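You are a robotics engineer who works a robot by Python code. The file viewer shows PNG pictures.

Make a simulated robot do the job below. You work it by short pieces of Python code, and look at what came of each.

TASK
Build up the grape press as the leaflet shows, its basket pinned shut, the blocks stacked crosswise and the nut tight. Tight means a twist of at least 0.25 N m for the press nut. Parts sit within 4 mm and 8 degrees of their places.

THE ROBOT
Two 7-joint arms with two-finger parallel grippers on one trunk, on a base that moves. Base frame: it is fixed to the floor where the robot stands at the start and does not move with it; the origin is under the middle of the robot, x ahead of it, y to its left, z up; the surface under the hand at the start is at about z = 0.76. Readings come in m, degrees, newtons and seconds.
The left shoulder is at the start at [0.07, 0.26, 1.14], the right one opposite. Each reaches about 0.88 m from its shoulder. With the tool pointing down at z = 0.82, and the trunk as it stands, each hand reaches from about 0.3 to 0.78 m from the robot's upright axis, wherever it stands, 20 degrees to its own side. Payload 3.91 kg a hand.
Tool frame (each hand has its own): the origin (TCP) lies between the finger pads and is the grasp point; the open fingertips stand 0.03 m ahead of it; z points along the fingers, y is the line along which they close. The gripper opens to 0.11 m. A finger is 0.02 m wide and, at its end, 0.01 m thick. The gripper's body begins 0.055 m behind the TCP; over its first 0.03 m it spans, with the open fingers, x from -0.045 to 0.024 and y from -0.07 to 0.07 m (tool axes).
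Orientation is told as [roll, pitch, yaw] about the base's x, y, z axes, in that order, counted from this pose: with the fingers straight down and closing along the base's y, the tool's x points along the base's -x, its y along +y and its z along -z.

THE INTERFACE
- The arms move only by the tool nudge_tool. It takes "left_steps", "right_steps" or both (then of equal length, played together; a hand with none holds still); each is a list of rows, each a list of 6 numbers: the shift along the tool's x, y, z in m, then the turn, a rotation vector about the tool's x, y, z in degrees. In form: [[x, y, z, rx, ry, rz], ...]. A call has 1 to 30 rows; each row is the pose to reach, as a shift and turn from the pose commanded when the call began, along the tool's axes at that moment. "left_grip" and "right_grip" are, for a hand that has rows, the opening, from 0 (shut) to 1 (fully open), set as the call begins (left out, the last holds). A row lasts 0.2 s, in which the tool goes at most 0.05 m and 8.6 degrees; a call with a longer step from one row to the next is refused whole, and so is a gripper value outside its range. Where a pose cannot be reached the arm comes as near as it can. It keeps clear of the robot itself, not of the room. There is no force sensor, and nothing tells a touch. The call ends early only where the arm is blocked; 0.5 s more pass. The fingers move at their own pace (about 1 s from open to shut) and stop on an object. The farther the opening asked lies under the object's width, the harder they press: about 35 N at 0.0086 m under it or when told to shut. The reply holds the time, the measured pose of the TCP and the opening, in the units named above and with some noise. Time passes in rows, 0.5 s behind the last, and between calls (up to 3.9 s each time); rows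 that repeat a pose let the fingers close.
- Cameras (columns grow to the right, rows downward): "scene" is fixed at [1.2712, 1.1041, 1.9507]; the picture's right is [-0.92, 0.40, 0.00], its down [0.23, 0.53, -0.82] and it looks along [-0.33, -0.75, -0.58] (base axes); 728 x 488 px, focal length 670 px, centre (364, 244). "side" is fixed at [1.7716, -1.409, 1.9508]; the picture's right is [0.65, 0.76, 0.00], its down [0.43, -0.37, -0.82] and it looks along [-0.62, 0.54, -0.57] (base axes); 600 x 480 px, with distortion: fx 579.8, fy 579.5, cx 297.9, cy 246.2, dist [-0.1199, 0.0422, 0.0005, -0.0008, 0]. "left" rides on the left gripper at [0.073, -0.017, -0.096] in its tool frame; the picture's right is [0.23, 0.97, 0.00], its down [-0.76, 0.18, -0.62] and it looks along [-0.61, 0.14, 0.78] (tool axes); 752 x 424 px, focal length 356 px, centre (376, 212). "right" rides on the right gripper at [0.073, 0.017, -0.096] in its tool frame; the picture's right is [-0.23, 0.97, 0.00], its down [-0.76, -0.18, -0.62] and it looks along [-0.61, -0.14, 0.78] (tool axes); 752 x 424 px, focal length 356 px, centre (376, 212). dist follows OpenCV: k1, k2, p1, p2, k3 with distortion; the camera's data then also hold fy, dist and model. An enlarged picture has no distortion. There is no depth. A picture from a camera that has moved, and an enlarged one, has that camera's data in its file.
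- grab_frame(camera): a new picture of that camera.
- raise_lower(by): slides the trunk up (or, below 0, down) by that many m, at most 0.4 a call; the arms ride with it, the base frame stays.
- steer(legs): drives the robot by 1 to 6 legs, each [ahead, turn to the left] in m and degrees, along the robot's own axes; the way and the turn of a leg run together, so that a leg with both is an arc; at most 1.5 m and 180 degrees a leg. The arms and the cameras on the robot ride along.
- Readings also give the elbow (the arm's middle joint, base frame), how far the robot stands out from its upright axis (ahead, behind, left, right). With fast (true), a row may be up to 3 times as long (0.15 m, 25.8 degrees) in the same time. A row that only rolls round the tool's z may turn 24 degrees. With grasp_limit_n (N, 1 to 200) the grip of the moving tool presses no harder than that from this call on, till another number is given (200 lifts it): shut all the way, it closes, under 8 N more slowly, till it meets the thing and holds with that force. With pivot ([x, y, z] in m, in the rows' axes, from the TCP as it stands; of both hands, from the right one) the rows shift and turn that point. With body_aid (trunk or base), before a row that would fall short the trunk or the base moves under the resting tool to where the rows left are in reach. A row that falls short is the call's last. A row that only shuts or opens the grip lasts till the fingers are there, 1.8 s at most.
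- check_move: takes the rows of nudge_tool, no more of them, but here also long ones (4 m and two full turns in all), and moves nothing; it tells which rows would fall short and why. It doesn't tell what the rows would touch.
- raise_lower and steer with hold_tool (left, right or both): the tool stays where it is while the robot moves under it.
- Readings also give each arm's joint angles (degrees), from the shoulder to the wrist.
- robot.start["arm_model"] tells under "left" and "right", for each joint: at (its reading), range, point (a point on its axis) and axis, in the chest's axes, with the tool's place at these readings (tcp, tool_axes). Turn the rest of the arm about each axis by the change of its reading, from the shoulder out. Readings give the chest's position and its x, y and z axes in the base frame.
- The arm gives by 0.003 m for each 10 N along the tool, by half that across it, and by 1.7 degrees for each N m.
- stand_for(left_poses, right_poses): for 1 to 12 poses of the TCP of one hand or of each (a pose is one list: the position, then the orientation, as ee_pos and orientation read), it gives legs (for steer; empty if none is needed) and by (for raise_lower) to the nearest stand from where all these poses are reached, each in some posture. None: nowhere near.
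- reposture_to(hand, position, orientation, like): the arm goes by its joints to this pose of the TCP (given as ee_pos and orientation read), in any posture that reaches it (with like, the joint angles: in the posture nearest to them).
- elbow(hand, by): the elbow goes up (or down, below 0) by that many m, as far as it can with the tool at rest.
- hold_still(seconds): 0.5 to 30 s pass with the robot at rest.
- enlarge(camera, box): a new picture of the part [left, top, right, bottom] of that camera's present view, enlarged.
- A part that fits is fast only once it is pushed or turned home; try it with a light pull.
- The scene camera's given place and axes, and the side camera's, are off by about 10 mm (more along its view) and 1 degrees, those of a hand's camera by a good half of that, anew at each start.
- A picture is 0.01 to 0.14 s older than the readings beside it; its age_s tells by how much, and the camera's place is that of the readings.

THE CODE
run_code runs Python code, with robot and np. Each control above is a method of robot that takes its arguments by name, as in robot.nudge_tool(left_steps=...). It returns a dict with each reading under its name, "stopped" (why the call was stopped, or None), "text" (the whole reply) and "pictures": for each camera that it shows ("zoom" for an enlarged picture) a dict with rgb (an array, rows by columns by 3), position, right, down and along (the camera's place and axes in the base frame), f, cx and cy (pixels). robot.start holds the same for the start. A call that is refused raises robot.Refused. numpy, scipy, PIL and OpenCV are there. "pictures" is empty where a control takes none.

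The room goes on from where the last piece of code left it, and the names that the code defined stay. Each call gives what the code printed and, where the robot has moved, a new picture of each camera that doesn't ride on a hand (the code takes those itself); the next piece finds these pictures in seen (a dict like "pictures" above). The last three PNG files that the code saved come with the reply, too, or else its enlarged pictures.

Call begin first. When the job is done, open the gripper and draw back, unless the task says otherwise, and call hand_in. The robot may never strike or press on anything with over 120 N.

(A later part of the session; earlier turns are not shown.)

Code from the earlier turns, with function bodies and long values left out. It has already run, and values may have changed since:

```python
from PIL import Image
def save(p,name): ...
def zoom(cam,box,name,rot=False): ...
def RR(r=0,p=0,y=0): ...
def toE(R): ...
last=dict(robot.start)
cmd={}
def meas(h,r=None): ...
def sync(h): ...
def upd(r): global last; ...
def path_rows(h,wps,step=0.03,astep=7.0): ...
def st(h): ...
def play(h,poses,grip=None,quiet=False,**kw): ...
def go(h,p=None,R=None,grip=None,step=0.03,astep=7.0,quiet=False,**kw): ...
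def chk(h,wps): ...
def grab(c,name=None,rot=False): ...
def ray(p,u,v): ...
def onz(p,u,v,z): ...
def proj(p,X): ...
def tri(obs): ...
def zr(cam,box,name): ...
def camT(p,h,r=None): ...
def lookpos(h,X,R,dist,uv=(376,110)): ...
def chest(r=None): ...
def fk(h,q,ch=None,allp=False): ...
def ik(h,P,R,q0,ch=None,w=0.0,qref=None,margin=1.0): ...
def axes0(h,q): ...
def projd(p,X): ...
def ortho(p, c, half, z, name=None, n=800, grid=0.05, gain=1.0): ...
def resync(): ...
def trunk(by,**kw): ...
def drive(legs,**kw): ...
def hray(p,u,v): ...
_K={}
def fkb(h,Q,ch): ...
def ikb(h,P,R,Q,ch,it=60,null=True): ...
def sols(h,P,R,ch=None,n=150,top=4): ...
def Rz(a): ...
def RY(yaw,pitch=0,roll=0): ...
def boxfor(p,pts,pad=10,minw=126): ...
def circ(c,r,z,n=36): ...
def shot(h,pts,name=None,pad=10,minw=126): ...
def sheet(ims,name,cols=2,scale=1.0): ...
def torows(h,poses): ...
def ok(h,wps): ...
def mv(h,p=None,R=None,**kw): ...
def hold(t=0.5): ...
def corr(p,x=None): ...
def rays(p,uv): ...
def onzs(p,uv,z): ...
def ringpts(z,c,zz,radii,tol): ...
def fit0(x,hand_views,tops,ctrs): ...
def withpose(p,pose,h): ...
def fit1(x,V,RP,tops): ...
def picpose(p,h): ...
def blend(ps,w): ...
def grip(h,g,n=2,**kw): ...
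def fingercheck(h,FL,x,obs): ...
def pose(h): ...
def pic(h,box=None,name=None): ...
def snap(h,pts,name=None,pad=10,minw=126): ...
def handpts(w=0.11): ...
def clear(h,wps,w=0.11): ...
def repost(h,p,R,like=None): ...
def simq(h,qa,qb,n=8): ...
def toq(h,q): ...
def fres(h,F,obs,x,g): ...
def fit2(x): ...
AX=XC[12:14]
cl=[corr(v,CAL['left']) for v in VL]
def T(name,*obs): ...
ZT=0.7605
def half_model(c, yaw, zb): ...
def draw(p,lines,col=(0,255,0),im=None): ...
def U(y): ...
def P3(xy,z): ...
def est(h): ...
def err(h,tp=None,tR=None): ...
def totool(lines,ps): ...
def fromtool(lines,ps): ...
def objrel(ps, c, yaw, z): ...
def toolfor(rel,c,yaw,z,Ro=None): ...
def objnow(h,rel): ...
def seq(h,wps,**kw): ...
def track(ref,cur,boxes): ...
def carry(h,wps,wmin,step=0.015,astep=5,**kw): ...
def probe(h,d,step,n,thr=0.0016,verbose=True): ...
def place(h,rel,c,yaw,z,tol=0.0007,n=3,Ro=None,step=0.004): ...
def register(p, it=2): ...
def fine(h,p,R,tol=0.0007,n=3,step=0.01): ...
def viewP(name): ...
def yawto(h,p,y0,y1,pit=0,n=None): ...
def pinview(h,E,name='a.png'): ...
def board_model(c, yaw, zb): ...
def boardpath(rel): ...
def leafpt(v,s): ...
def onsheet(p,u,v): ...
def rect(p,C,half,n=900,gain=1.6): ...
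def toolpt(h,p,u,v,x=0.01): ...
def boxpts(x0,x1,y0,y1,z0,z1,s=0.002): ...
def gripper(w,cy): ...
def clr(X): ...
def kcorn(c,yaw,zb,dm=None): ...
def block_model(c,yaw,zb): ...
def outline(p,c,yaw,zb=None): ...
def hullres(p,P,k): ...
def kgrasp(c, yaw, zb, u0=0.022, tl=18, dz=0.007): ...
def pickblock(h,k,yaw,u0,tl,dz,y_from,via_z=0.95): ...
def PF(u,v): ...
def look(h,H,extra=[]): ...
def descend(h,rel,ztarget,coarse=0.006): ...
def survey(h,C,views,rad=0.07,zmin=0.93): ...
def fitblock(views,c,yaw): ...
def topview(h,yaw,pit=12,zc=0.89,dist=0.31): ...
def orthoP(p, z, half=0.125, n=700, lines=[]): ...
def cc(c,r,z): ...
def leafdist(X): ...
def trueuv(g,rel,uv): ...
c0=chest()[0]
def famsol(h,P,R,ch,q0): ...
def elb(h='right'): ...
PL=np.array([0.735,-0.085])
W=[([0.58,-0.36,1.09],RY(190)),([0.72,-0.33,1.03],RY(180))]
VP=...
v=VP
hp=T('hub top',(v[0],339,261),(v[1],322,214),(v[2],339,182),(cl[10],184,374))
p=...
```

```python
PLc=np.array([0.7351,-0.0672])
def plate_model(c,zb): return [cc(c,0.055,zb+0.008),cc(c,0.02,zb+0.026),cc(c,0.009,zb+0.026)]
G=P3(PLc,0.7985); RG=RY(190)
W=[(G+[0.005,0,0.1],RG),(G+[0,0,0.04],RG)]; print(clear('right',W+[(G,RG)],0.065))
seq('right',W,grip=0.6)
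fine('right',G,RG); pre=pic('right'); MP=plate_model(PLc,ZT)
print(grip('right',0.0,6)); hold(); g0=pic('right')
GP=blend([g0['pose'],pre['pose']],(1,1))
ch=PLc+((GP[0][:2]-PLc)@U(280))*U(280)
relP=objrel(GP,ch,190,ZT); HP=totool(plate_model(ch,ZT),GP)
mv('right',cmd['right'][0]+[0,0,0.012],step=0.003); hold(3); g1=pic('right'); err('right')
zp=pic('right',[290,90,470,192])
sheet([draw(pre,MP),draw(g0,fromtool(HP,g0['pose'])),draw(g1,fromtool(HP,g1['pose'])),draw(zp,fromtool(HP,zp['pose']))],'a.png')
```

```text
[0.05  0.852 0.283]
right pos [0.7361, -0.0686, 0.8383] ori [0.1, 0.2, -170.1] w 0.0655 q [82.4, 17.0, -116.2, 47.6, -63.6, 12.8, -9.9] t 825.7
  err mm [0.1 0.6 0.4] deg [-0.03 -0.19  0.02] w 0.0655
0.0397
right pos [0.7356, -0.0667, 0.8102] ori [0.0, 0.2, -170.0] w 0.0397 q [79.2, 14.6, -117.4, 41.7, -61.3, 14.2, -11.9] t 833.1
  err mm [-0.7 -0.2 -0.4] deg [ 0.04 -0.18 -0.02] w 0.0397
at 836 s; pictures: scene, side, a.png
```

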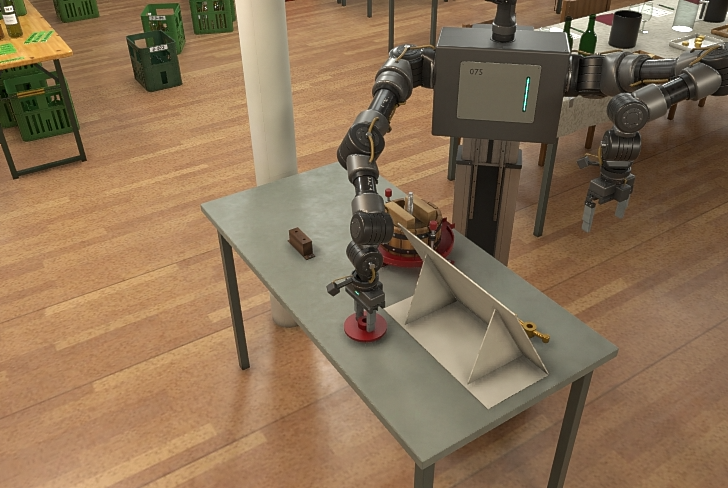

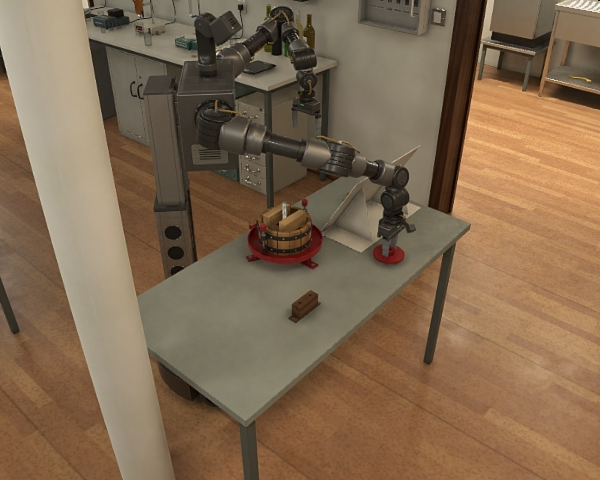

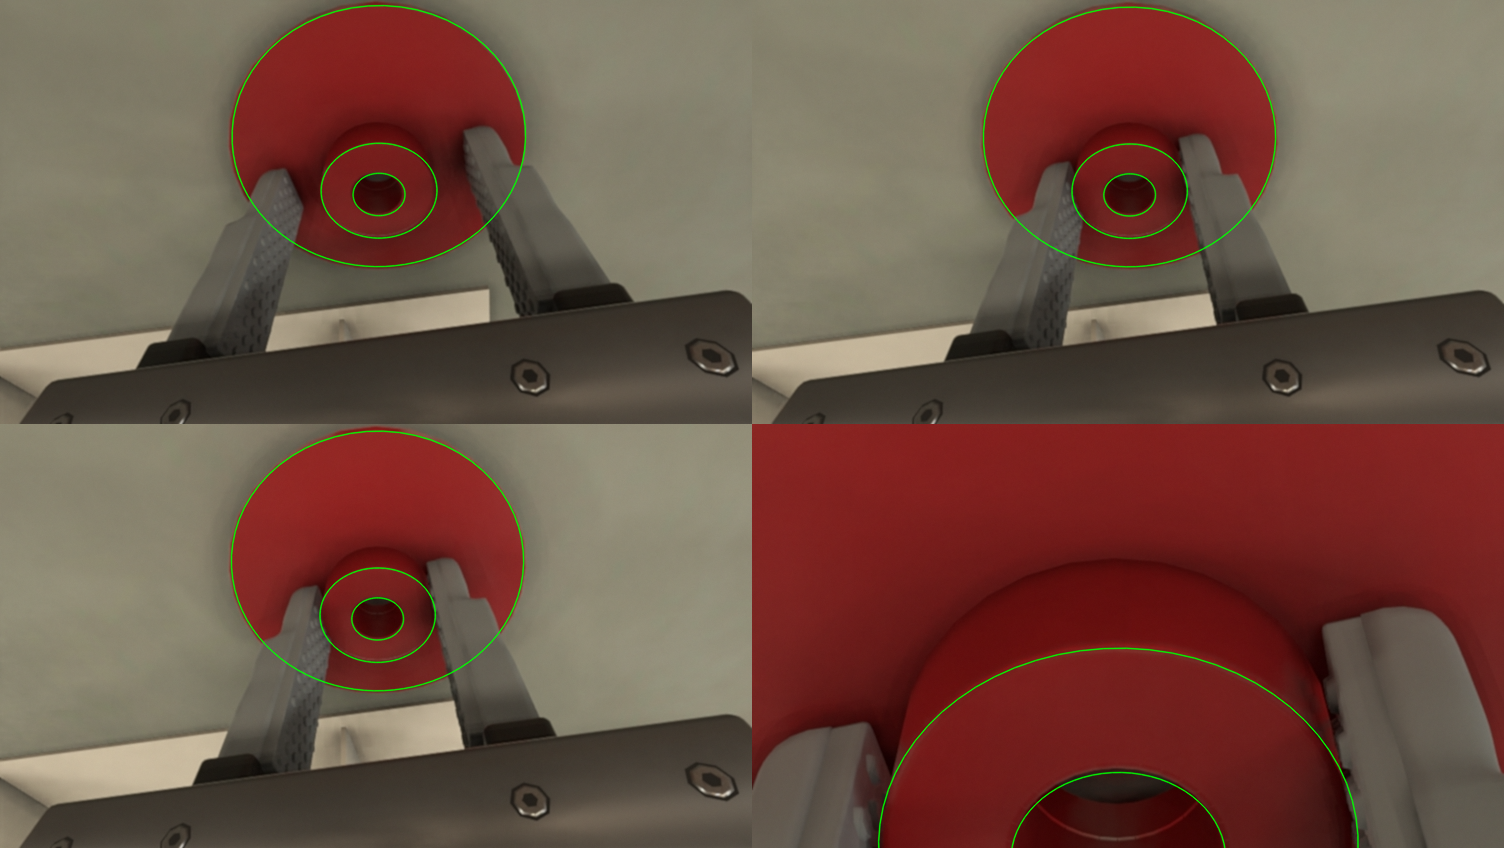

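```python
carry('right',[toolfor(relP,(0.745,-0.15),190,0.785),toolfor(relP,(0.73,-0.26),190,0.80),toolfor(relP,(0.69,-0.36),190,0.83)],0.035)
trunk(0.11,hold_tool='right'); drive([[0,-29]],hold_tool='right'); st('right'); st('left')
W=[toolfor(relP,(0.66,-0.36),190,0.92),toolfor(relP,(0.60,-0.345),190,0.985),toolfor(relP,AX,190,0.985),toolfor(relP,AX,190,0.927)]
print(clear('right',W,0.04),ok('right',W))
carry('right',W[:-1],0.035)
place('right',relP,AX,190,0.978,tol=0.0006)
zoom('side',[255,170,315,230],'b.png');zoom('scene',[375,160,445,215],'c.png')
```

```text
right pos [0.6906, -0.3613, 0.8683] ori [0.0, 0.2, -170.0] w 0.0397 q [86.4, 64.0, -115.2, 118.3, -65.2, -14.8, 6.2] t 841.8
chest [0.1334, -0.4321, 1.3712]
left pos [0.1329, 0.0741, 1.1458] ori [-0.1, 0.2, 96.8] w 0.1097 q [120.4, 42.2, -125.7, 130.7, -64.8, 7.8, -144.5] t 844.1
right pos [0.6905, -0.361, 0.8667] ori [0.0, 0.2, -170.0] w 0.0397 q [71.7, 57.4, -118.2, 103.6, -48.7, -19.2, -3.7] t 844.1
[0.1319, -0.4355, 25.3] chest [0.1332, -0.4327, 1.3719] [0.628, 0.284, 0.576, 0.422]
right pos [0.6908, -0.364, 0.8672] ori [0.1, 0.2, -170.2] w 0.0397 q [74.7, 16.4, -115.2, 73.5, -57.8, -6.3, -15.8] t 849.1
left pos [0.381, 0.0082, 1.1461] ori [-0.1, 0.4, 67.4] w 0.1097 q [119.9, 42.5, -125.1, 130.6, -65.2, 7.8, -144.9] t 849.1
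[0.108 0.566 0.015] True
right pos [0.471, -0.3248, 1.0243] ori [0.0, 0.2, -169.7] w 0.0397 q [93.2, 1.2, -113.5, 121.4, -68.3, -9.3, 43.0] t 855.1
obj [ 0.4712 -0.3241  0.9784] [-1.0000e-02 -7.0000e-02 -1.6993e+02] err [0.1 0.1 0.4]
at 857 s; pictures: scene, side, b.png, c.png
```

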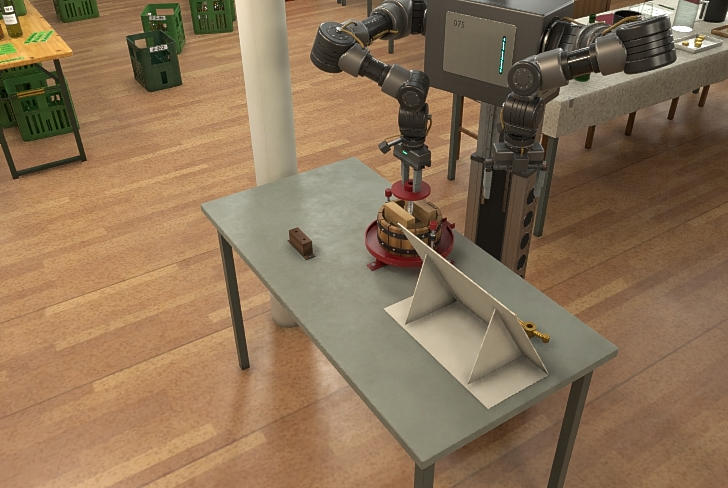

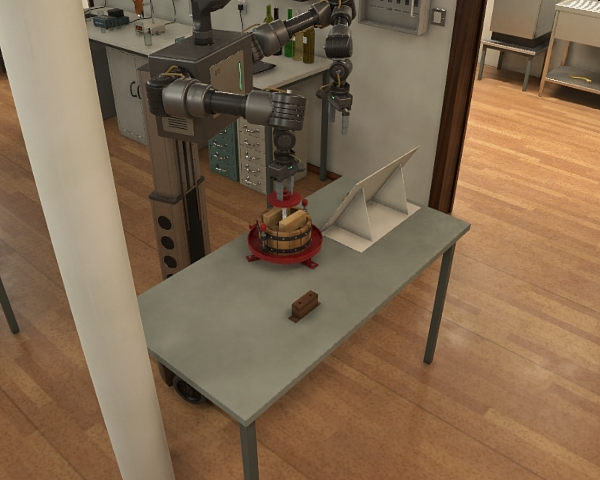

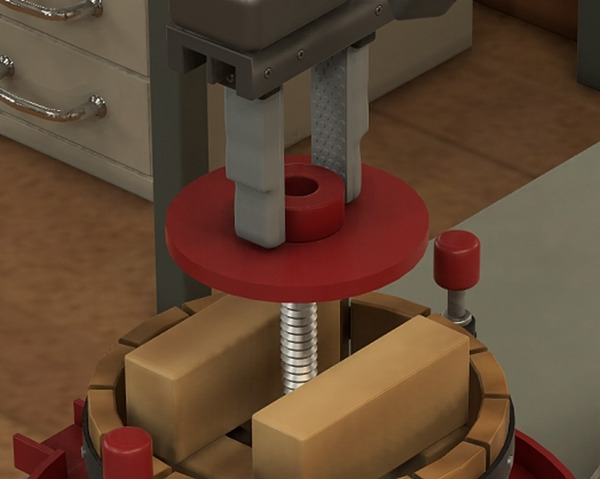

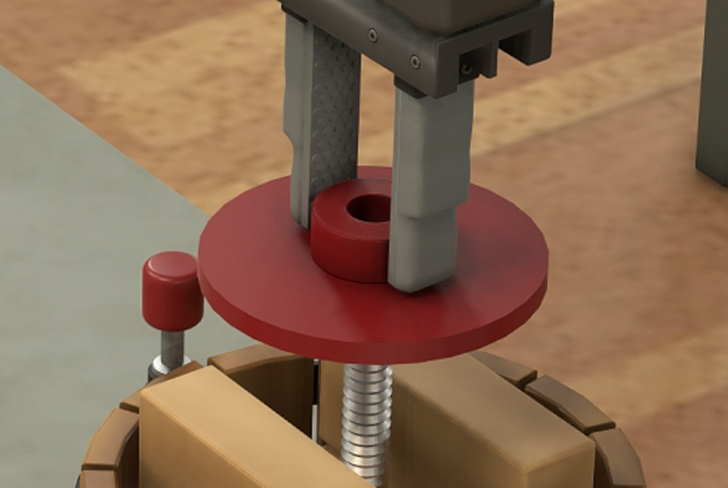

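```python
descend('right',relP,0.9258,coarse=0.003)
g=pic('right',[270,90,490,214],'a.png'); zoom('side',[255,185,315,245],'b.png')
```

```text
cmd [ 0.4714 -0.3245  1.0137] err [ 0.5 -0.8  0.9] [0.01 0.08 0.1 ] 0.0397
  cmd [ 0.4714 -0.3245  1.0106] err [-0.2  0.4 -0.7] [-0.04  0.15  0.01] 0.0397
  cmd [ 0.4714 -0.3245  1.0075] err [-0.4 -0.1 -0.1] [0.02 0.12 0.1 ] 0.0397
  cmd [ 0.4714 -0.3245  1.0044] err [0.1 0.1 0.1] [0.04 0.06 0.07] 0.0397
  cmd [ 0.4714 -0.3245  1.0014] err [-0.4  1.   0.4] [-0.01  0.04  0.07] 0.0397
  cmd [ 0.4714 -0.3245  0.9983] err [-0.6  0.8 -0.1] [-0.03  0.14  0.08] 0.0397
  cmd [ 0.4714 -0.3245  0.9952] err [ 0.3  0.3 -0.3] [-0.04  0.1   0.07] 0.0397
  cmd [ 0.4714 -0.3245  0.9921] err [-1.3  0.4  1.1] [-0.    0.05  0.07] 0.0397
  cmd [ 0.4714 -0.3245  0.9891] err [-1.4  1.1  0.7] [-0.04  0.06  0.09] 0.0397
  cmd [ 0.4714 -0.3245  0.986 ] err [-0.1 -0.8  1. ] [-0.01 -0.01  0.32] 0.0397
  cmd [ 0.4714 -0.3245  0.9829] err [-1.   1.1  0.2] [-0.02  0.02  0.27] 0.0397
  cmd [ 0.4714 -0.3245  0.9798] err [1.3 0.1 0.6] [0.08 0.01 0.18] 0.0397
  cmd [ 0.4714 -0.3245  0.9768] err [-0.6 -0.3 -0.6] [-0.04  0.09  0.14] 0.0397
  cmd [ 0.4714 -0.3245  0.9737] err [ 0.4  0.7 -0.4] [-0.02  0.06  0.11] 0.0397
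  cmd [ 0.4714 -0.3245  0.9706] err [-0.6  0.5 -0.1] [-0.   -0.    0.11] 0.0397
  cmd [ 0.4714 -0.3245  0.9675] err [ 0.  -0.2  0. ] [ 0.01 -0.03  0.14] 0.0397
  cmd [ 0.4714 -0.3245  0.9662] err [0.4 0.3 1.1] [0.07 0.04 0.22] 0.0397
  cmd [ 0.4714 -0.3245  0.9649] err [-0.5  0.9 -1.4] [-0.02  0.11  0.13] 0.0397
  cmd [ 0.4714 -0.3245  0.9636] err [-0.1  0.6 -0.5] [-0.    0.05  0.13] 0.0397
  cmd [ 0.4714 -0.3245  0.9623] err [0.8 1.4 1.2] [0.07 0.01 0.23] 0.0397
  cmd [ 0.4714 -0.3245  0.961 ] err [0.8 1.4 2.5] [0.07 0.   0.23] 0.0397
True (array([ 0.47168003, -0.32314963,  0.92478164]), array([-7.40866130e-02,  1.00125420e-02, -1.69774587e+02])) uv [8.000e-04 9.000e-04 9.248e-01]
at 870 s; pictures: scene, side, a.png, b.png
```

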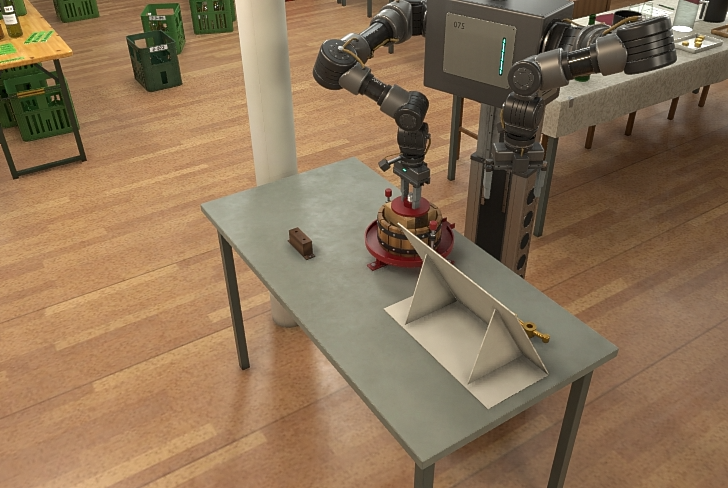

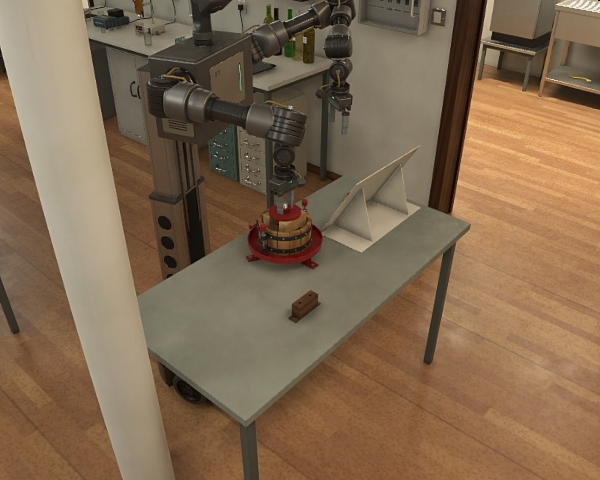

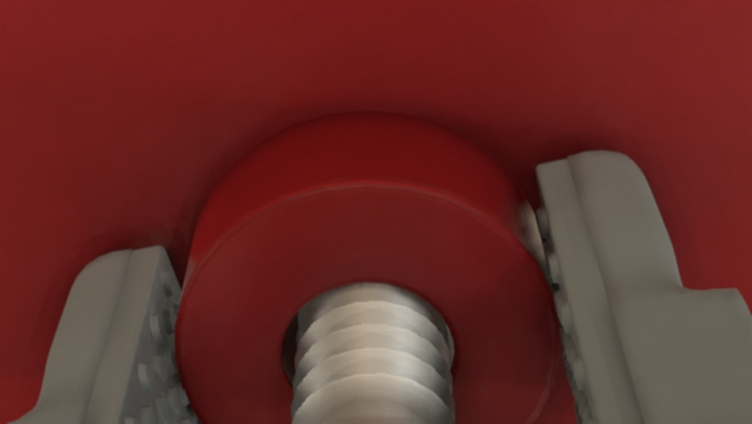

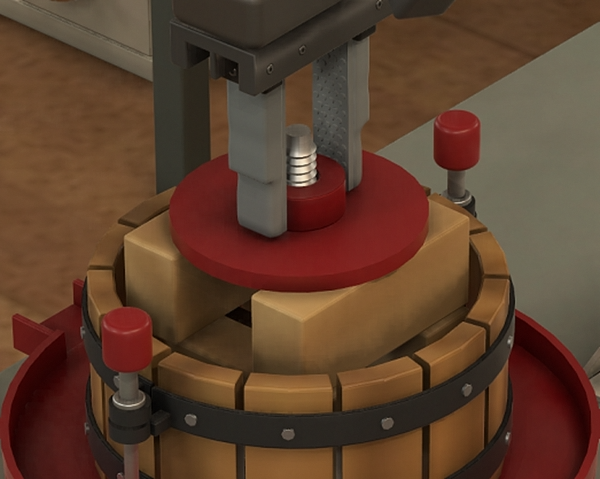

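```python
go('right',cmd['right'][0]+[0,0,0.002],quiet=True)
print(grip('right',0.55,4))
mv('right',cmd['right'][0]+[0,0,0.07],step=0.01)
mv('right',[0.64,-0.50,1.06],RY(150),grip=1)
NC=np.array([0.355,0.132,0.772])
VN=survey('left',NC,[(80,0,0.25,(376,130)),(140,0,0.25,(376,130)),(200,5,0.25,(376,130)),(270,-10,0.25,(376,130))],rad=0.065,zmin=0.91)
sheet(VN,'b.png')
```

```text
0.0608
right pos [0.4729, -0.3255, 1.0337] ori [0.0, 0.2, -169.8] w 0.0608 q [95.8, 1.7, -112.5, 122.9, -68.1, -7.0, 43.9] t 873.7
right pos [0.6416, -0.5023, 1.0602] ori [-0.3, -0.3, 150.2] w 0.1093 q [103.5, 41.5, -118.6, 123.8, -67.8, -2.2, 44.6] t 876.0
[0.356 0.099 0.91 ] [0.064 0.973 0.328]
left pos [0.3579, 0.1006, 0.9089] ori [0.1, 0.1, 80.0] w 0.1097 q [87.0, 50.0, -127.9, 104.6, -51.2, -11.1, -164.2] t 879.1
[0.384 0.117 0.91 ] [0.045 1.05  0.331]
left pos [0.3839, 0.1172, 0.9114] ori [0.1, 0.1, 140.0] w 0.1097 q [82.8, 49.3, -119.2, 97.5, -56.0, -8.8, -108.7] t 882.2
[0.372 0.145 0.91 ] [0.05  1.07  0.354]
left pos [0.3725, 0.1445, 0.9111] ori [0.2, 4.9, -160.1] w 0.1097 q [77.0, 56.2, -110.6, 97.8, -55.3, -13.8, -56.6] t 886.2
[0.348 0.186 0.91 ] [0.053 1.112 0.392]
left pos [0.349, 0.1867, 0.9093] ori [0.0, -10.2, -90.2] w 0.1097 q [71.6, 58.0, -100.7, 81.6, -63.0, 4.4, -2.4] t 889.6
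at 891 s; pictures: scene, side, b.png
```

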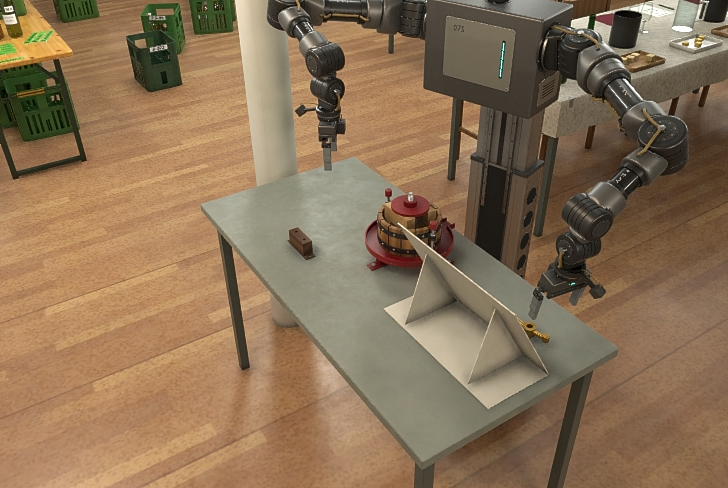

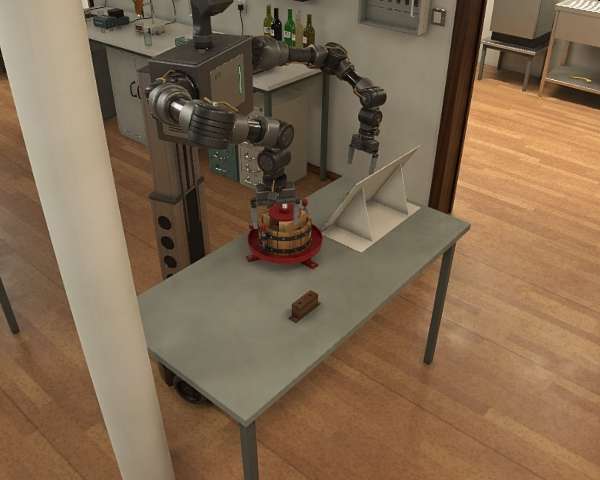

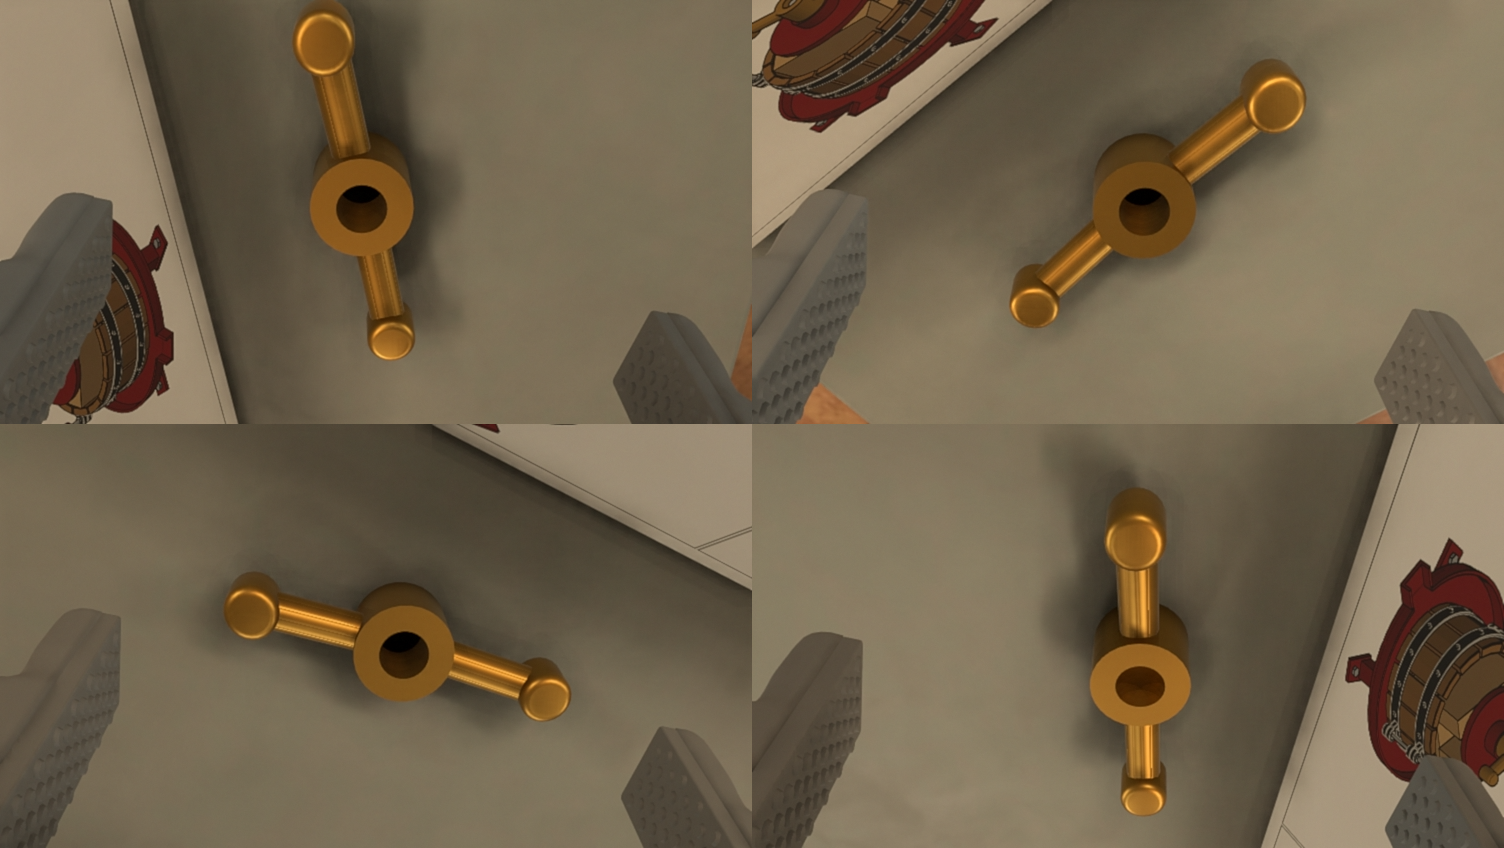

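```python
print(T('hub',(VN[0],361,208),(VN[1],392,210),(VN[2],404,231),(VN[3],388,262)))
print(T('k-',(VN[0],324,44),(VN[1],523,103),(VN[2],546,273),(VN[3],391,375)))
print(T('k+',(VN[0],392,340),(VN[1],283,304),(VN[2],251,188),(VN[3],383,118)))
sheet([p['rgb'] for p in VN],'vn.png')
```

```text
hub [0.3595 0.1241 0.7865] [0.0007, 0.0003, 0.0011, 0.0009]
[0.35950189 0.12412302 0.78653125]
k- [0.3729 0.0742 0.7887] [0.0003, 0.0003, 0.0007, 0.0007]
[0.37290812 0.07421908 0.78874916]
k+ [0.3459 0.1743 0.7882] [0.0003, 0.0005, 0.0009, 0.0009]
[0.3459037  0.17428216 0.78819305]
at 891 s; pictures: vn.png
```

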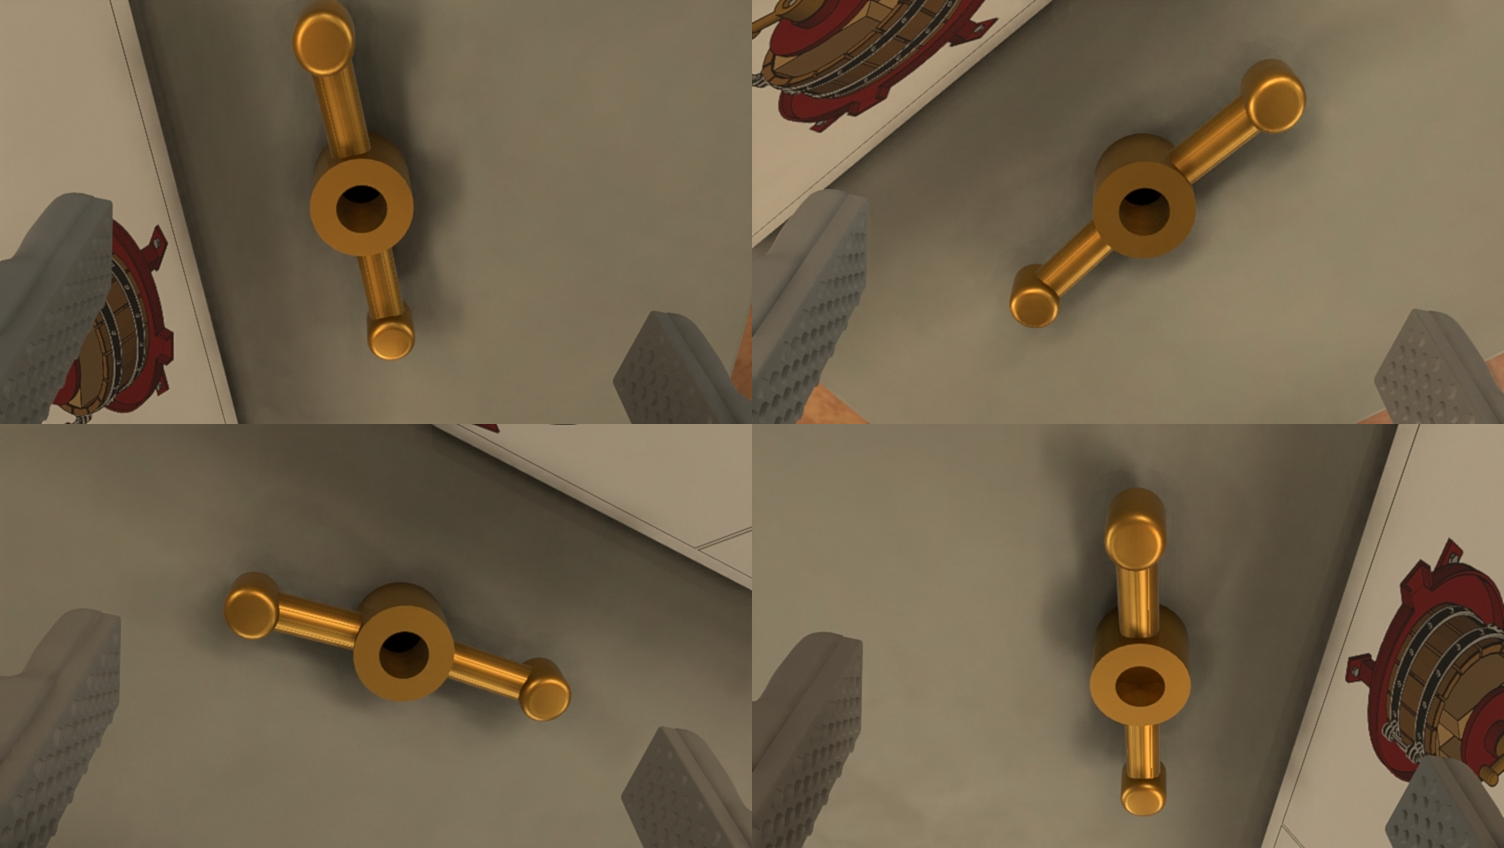

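```python
NC=np.array([0.3594,0.1242]); NY=105.1
def nutlines(c,yaw,zb):
    c=np.array(c)[:2]; u=U(yaw)[:2]
    return [cc(c,0.017,zb+0.026),cc(c,0.0083,zb+0.026),cc(c,0.017,zb),cc(c+0.0518*u,0.0085,zb+0.027),cc(c-0.0518*u,0.0085,zb+0.027)]
sheet([draw(p,nutlines(NC,NY,ZT)) for p in VN],'vn2.png')
Rg=RY(NY+180)
W=[(P3(NC,0.90),Rg),(P3(NC,0.7915),Rg)]
print(clear('left',W,0.06),ok('left',W))
```

```text
[0.021 1.129 0.409] True
at 891 s; pictures: scene, side, vn2.png
```

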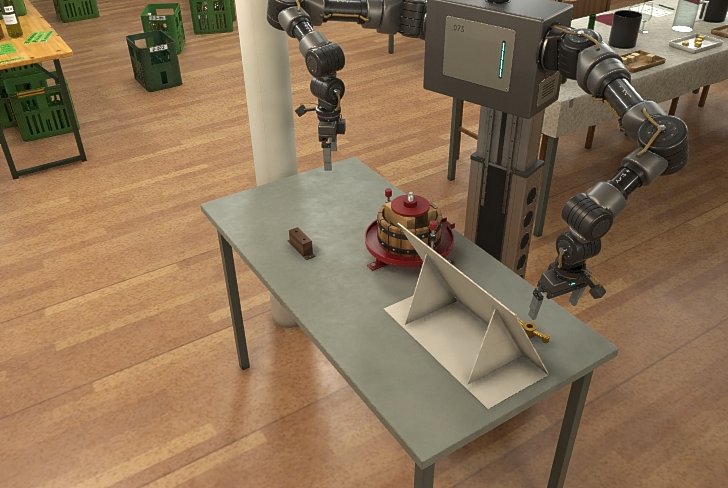

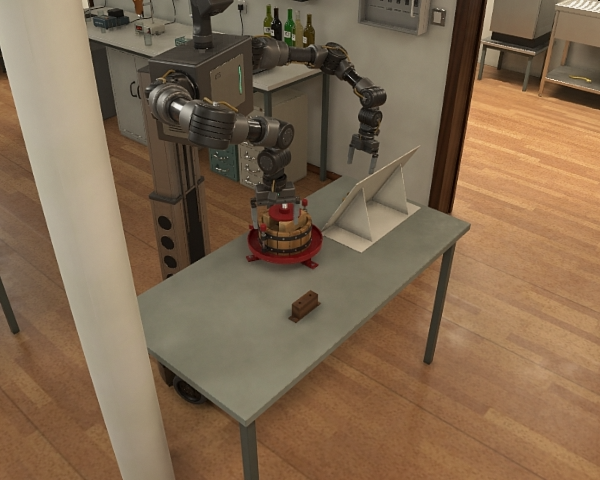

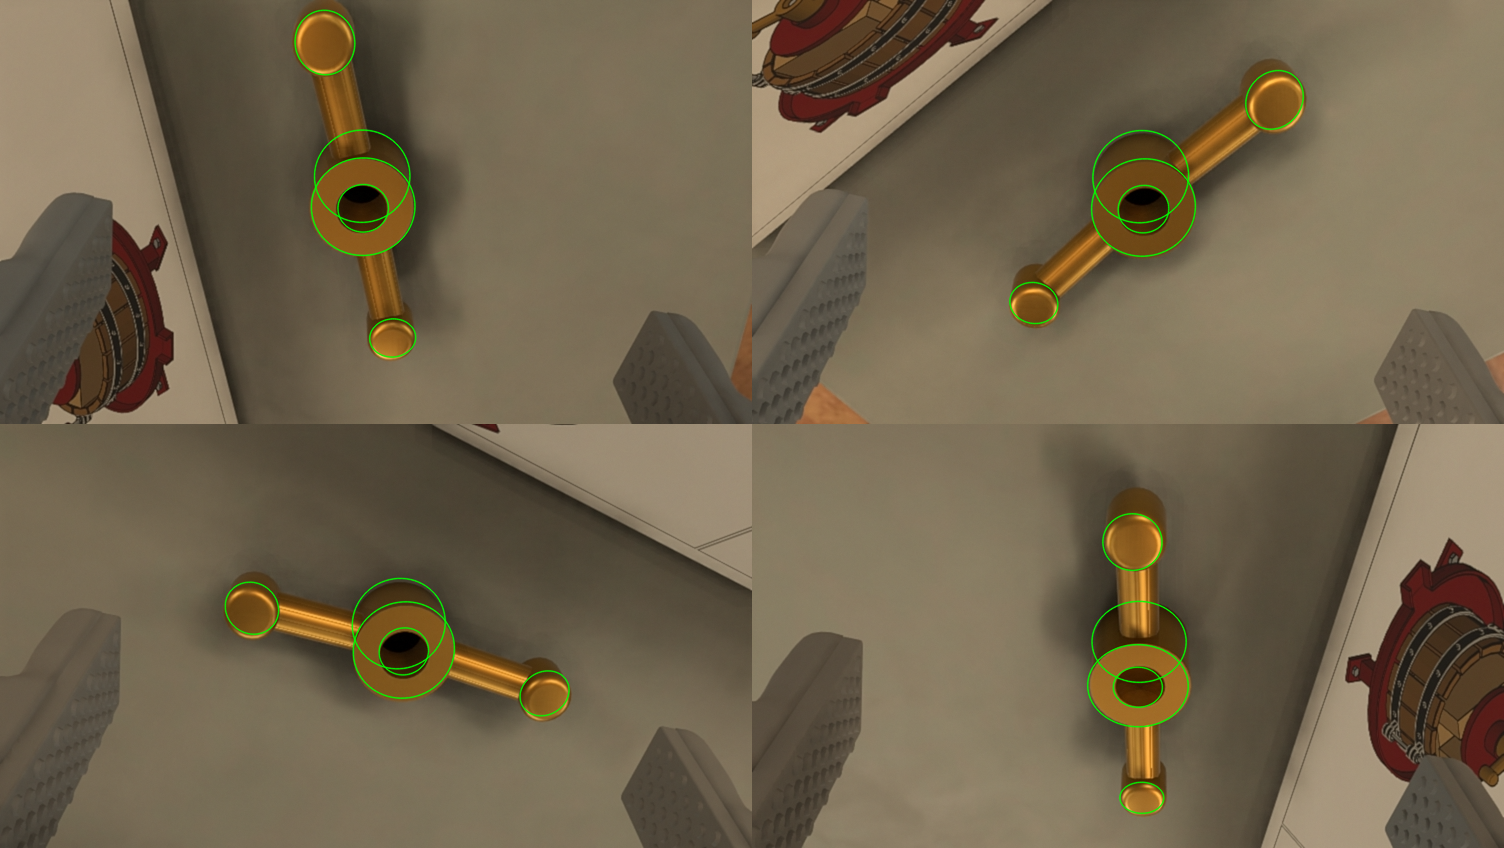

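```python
for z in (0.90,0.85,0.7915):
    for yw in (NY+180,NY+170):
        X=P3(NC,z)+handpts(0.06)@RY(yw).T; d=leafdist(X); print(z,yw,d.min().round(3),handpts(0.06)[d.argmin()].round(3))
```

```text
0.9 285.1 0.074 [-0.011  0.039  0.026]
0.9 275.1 0.074 [0.011 0.039 0.026]
0.85 285.1 0.049 [-0.011  0.039  0.026]
0.85 275.1 0.049 [0.011 0.039 0.026]
0.7915 285.1 0.021 [-0.011  0.039  0.026]
0.7915 275.1 0.021 [0.011 0.039 0.026]
at 891 s; pictures: none, as the robot has not moved
```

```python
mv('left',P3(NC,0.90),Rg,grip=0.52,step=0.015)
fine('left',P3(NC,0.822),Rg)
p=pic('left'); save(draw(p,nutlines(NC,NY,ZT)),'a.png')
p=snap('left',np.concatenate(nutlines(NC,NY,ZT))); save(draw(p,nutlines(NC,NY,ZT)),'b.png'); st('left')
```

```text
left pos [0.358, 0.1247, 0.9009] ori [-0.1, 0.0, -74.9] w 0.0574 q [70.0, 55.0, -100.8, 97.6, -64.0, -14.6, 29.9] t 892.6
  err mm [-0.4  0.1 -0.1] deg [-0.14  0.01 -0.06] w 0.0574
Traceback (most recent call last):
  File "code123", line 3, in <module>
    p=pic('left'); save(draw(p,nutlines(NC,NY,ZT)),'a.png')
                   ~~~~^^^^^^^^^^^^^^^^^^^^^^^^^^^^^^^^^^^^
  File "code1", line 8, in save
    Image.fromarray(p['rgb']).save(name)
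                    ~^^^^^^^
IndexError: only integers, slices (`:`), ellipsis (`...`), numpy.newaxis (`None`) and integer or boolean arrays are valid indices
at 896 s; pictures: scene, side
```

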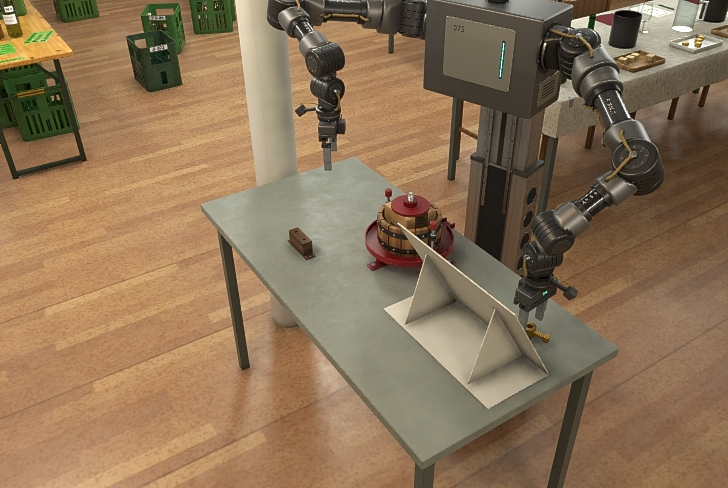

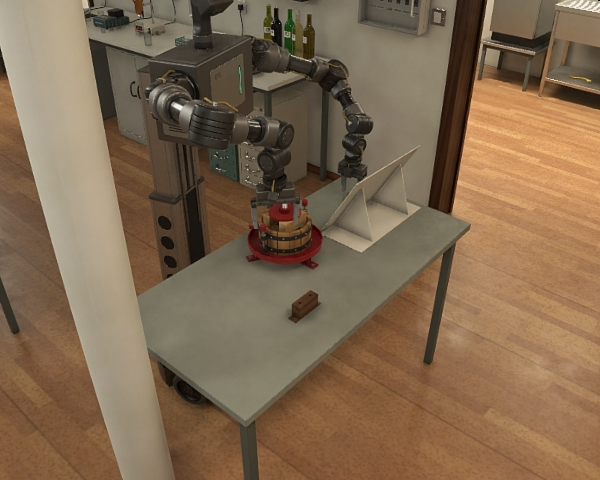

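```python
def sv(im,n): Image.fromarray(im).save(n)
p=pic('left'); sv(draw(p,nutlines(NC,NY,ZT)),'a.png')
p=snap('left',np.concatenate(nutlines(NC,NY,ZT))); sv(draw(p,nutlines(NC,NY,ZT)),'b.png'); st('left')
```

```text
left pos [0.3591, 0.1241, 0.822] ori [-0.1, -0.1, -74.9] w 0.0574 q [61.2, 49.9, -101.9, 85.5, -54.1, -15.4, 22.1] t 896.1
at 896 s; pictures: a.png, b.png
```

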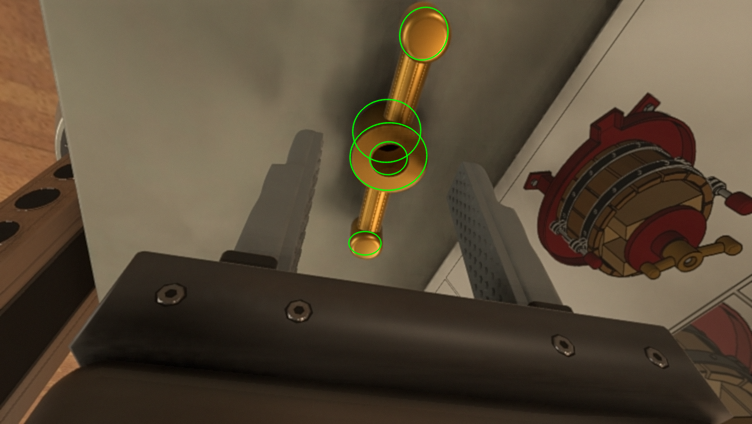

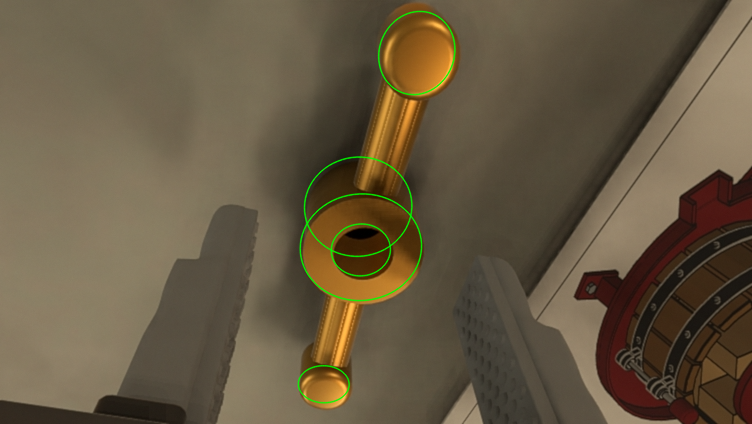

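```python
NC2=NC+0.0003*U(NY+180)[:2]
fine('left',P3(NC2,0.7915),Rg,step=0.005)
print(grip('left',0,4,grasp_limit_n=200)); hold(0.5); err('left')
gp=est('left'); NREL=objrel(gp,NC2,NY+180,ZT); print(NREL[0])
p=snap('left',np.concatenate(nutlines(NC,NY,ZT))); sv(draw(p,nutlines(NC2,NY,ZT)),'b.png'); PG=p; st('left')
```

```text
err mm [-0.3 -0.9 -0.2] deg [-0.15  0.02 -0.04] w 0.0574
0.0335
  err mm [-1.2 -0.1  0.7] deg [-0.16  0.1  -0.05] w 0.0335
[0.00019497 0.00024711 0.03168072]
left pos [0.3594, 0.1241, 0.7921] ori [-0.2, -0.1, -74.9] w 0.0335 q [58.1, 47.2, -102.2, 79.7, -50.6, -14.5, 19.2] t 902.6
at 903 s; pictures: scene, side, b.png
```

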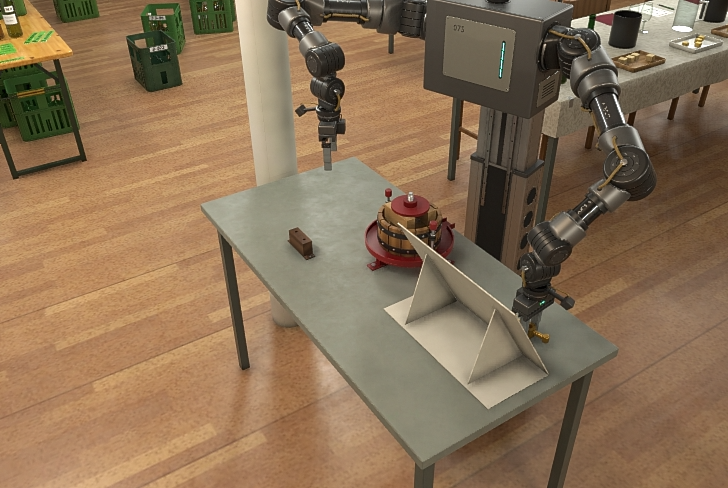

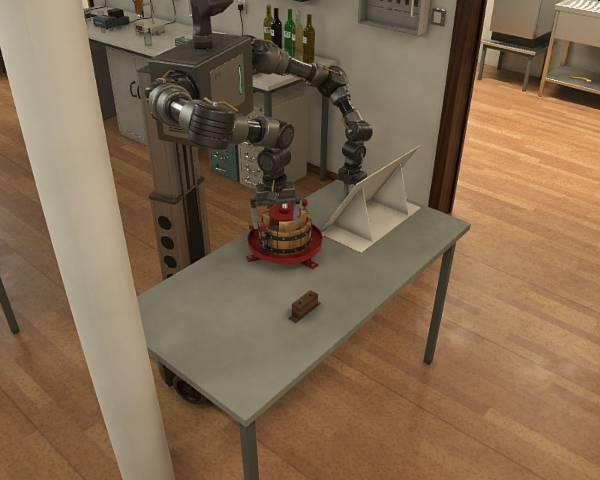

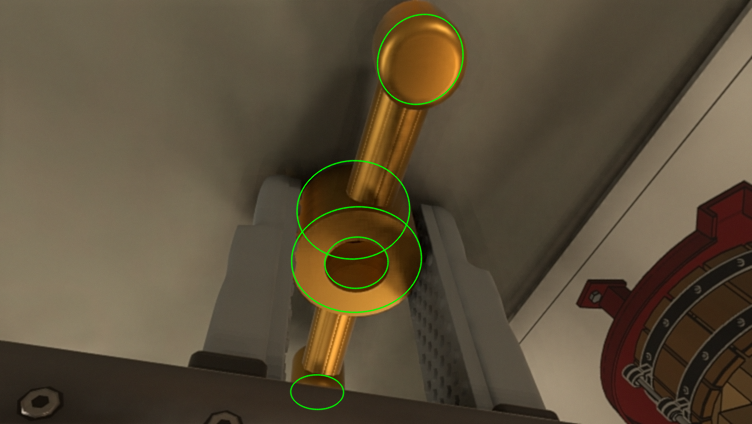

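```python
def heldlines(h,rel,ps=None):
    p,R=ps if ps is not None else meas(h)
    return [p+(rel[0]+l@rel[1].T)@R.T for l in nutlines((0,0),0,0)]
carry('left',[(P3(NC2,0.81),Rg)],0.03,step=0.005)
carry('left',[(P3(NC2+[-0.02,0],0.92),Rg)],0.03,step=0.012)
hold(0.5)
p=snap('left',np.concatenate(heldlines('left',NREL))); sv(draw(p,heldlines('left',NREL,p['pose'])),'b.png')
print({k:v for k,v in last.items() if k not in('text','pictures')})
```

```text
left pos [0.359, 0.1245, 0.81] ori [-0.2, -0.1, -74.9] w 0.0335 q [59.6, 48.9, -101.4, 83.2, -53.0, -15.2, 20.8] t 903.9
left pos [0.3405, 0.1228, 0.921] ori [-0.2, -0.1, -74.9] w 0.0335 q [70.3, 58.6, -98.6, 102.7, -67.0, -15.2, 31.3] t 906.8
{'stopped': None, 't': 907.3, 'left_ee_pos': [0.3405, 0.1228, 0.921], 'left_orientation': [-0.2, -0.1, -74.9], 'left_gripper_width': 0.0335, 'left_joint angles': [70.2, 58.6, -98.6, 102.7, -67.0, -15.2, 31.3], 'left_elbow': [0.139, 0.2001, 1.2803], 'right_ee_pos': [0.6415, -0.5013, 1.0602], 'right_orientation': [-0.2, -0.2, 150.3], 'right_gripper_width': 0.1093, 'right_joint angles': [103.3, 41.3, -118.7, 123.7, -67.8, -2.4, 44.6], 'right_elbow': [0.6755, -0.721, 1.4145], 'trunk travel left (down, up)': [-0.87, 0.07], 'robot x, y, heading': [0.1319, -0.4355, 25.3], 'stands out': [0.503, 0.284, 0.641, 0.567], 'chest position': [0.1316, -0.4323, 1.3605], 'chest axes': [[0.9032, 0.4292, -0.0003], [-0.4292, 0.9032, -0.0003], [0.0002, 0.0004, 1.0]]}
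at 907 s; pictures: scene, side, b.png
```

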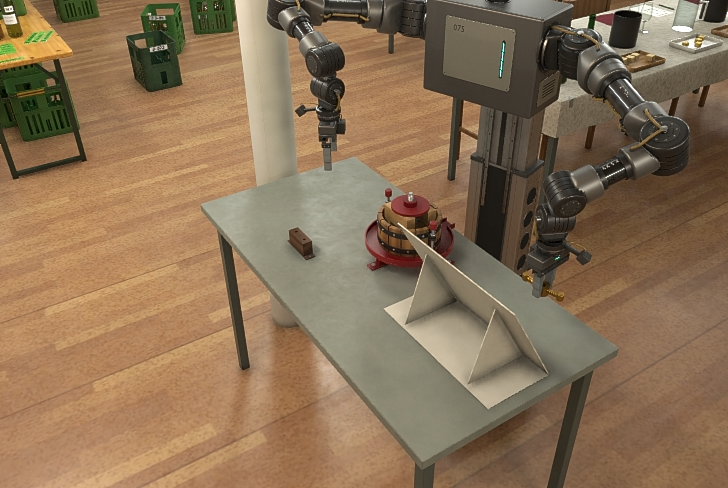

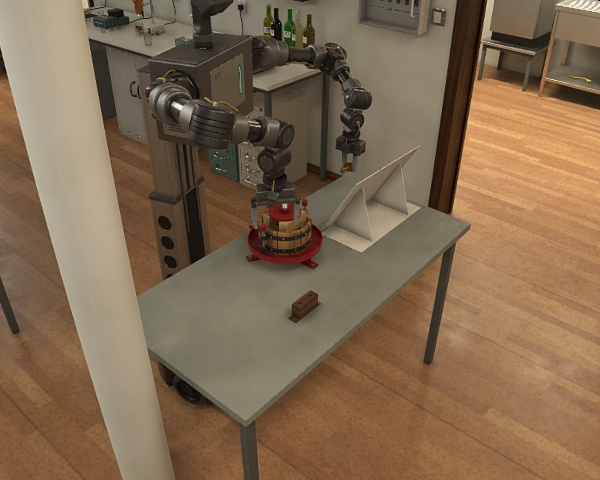

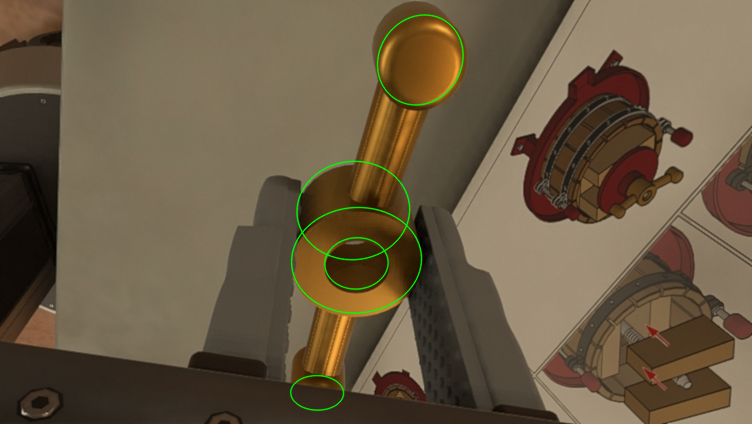

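```python
q0=np.array([100,45,-110,120,-70,0,0.])
for hd in (25.3,18,12,6):
  for cz in (1.30,1.36,1.42):
    ch=(np.array([0.1316,-0.4323,cz]),Rz(hd))
    out=[]
    for yw in (330,200,60):
        q=np.array(last['left_joint angles'],float); q[6]=28+(yw-200)
        out.append(famsol('left',P3(AX,0.995),RY(yw),ch,q))
    print(hd,cz,out)
print(_K['left'][7])
```

```text
25.3 1.3 [(10, [102, -12, -111, 111, -64, 3, 156], [0.45, -0.11, 1.36]), (10, [103, -13, -113, 111, -61, 3, 27], [0.45, -0.12, 1.37]), (10, [103, -13, -113, 111, -61, 3, -113], [0.45, -0.12, 1.37])]
25.3 1.36 [(10, [92, -13, -114, 105, -66, -4, 152], [0.46, -0.11, 1.36]), (9, [93, -13, -116, 106, -64, -4, 22], [0.46, -0.12, 1.37]), (9, [93, -13, -116, 106, -64, -4, -118], [0.46, -0.12, 1.37])]
25.3 1.42 [(10, [82, -12, -116, 98, -67, -11, 145], [0.45, -0.11, 1.36]), (10, [83, -13, -117, 99, -65, -10, 15], [0.46, -0.11, 1.36]), (10, [83, -13, -118, 99, -65, -10, -125], [0.46, -0.11, 1.36])]
18 1.3 [(8, [102, -6, -113, 118, -64, 0, 163], [0.49, -0.11, 1.37]), (15, [104, -7, -115, 118, -60, 1, 34], [0.49, -0.12, 1.38]), (15, [104, -7, -115, 118, -60, 1, -106], [0.49, -0.12, 1.38])]
18 1.36 [(13, [93, -7, -116, 112, -65, -7, 159], [0.49, -0.12, 1.36]), (15, [94, -7, -118, 113, -62, -6, 29], [0.49, -0.12, 1.37]), (15, [94, -7, -118, 113, -62, -6, -111], [0.49, -0.12, 1.37])]
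18 1.42 [(16, [83, -6, -118, 105, -66, -14, 152], [0.49, -0.11, 1.36]), (16, [84, -7, -119, 106, -63, -13, 23], [0.49, -0.12, 1.37]), (16, [85, -7, -120, 106, -63, -13, -117], [0.49, -0.12, 1.37])]
12 1.3 [(2, [102, -1, -114, 123, -63, -2, 169], [0.52, -0.12, 1.37]), (20, [105, -2, -117, 123, -59, -2, 40], [0.51, -0.13, 1.38]), (20, [105, -2, -117, 123, -59, -2, -100], [0.51, -0.13, 1.38])]
12 1.36 [(7, [93, -1, -117, 118, -65, -10, 165], [0.52, -0.12, 1.36]), (20, [95, -3, -120, 118, -61, -9, 35], [0.52, -0.13, 1.38]), (20, [95, -3, -120, 118, -61, -9, -105], [0.52, -0.13, 1.38])]
12 1.42 [(14, [83, -1, -118, 111, -65, -16, 158], [0.52, -0.12, 1.36]), (21, [85, -2, -121, 111, -62, -15, 29], [0.52, -0.12, 1.37]), (21, [85, -2, -121, 111, -62, -15, -111], [0.52, -0.12, 1.37])]
6 1.3 [None, (14, [105, 2, -119, 129, -59, -5, 45], [0.54, -0.14, 1.39]), (15, [105, 2, -119, 129, -59, -5, -95], [0.54, -0.14, 1.39])]
6 1.36 [(1, [93, 4, -118, 124, -65, -13, 170], [0.55, -0.13, 1.36]), (20, [95, 2, -121, 124, -61, -12, 41], [0.55, -0.14, 1.38]), (20, [95, 2, -121, 124, -61, -12, -99], [0.55, -0.14, 1.38])]
6 1.42 [(8, [83, 4, -119, 116, -66, -19, 163], [0.55, -0.12, 1.36]), (21, [85, 3, -122, 116, -62, -18, 34], [0.55, -0.13, 1.37]), (21, [85, 3, -122, 116, -62, -18, -106], [0.55, -0.13, 1.37])]
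[[ -66.  170.]
 [ -23.  147.]
 [-147.  147.]
 [   2.  144.]
 [ -84.   84.]
 [-115.  115.]
 [-172.  172.]]
at 907 s; pictures: none, as the robot has not moved
```

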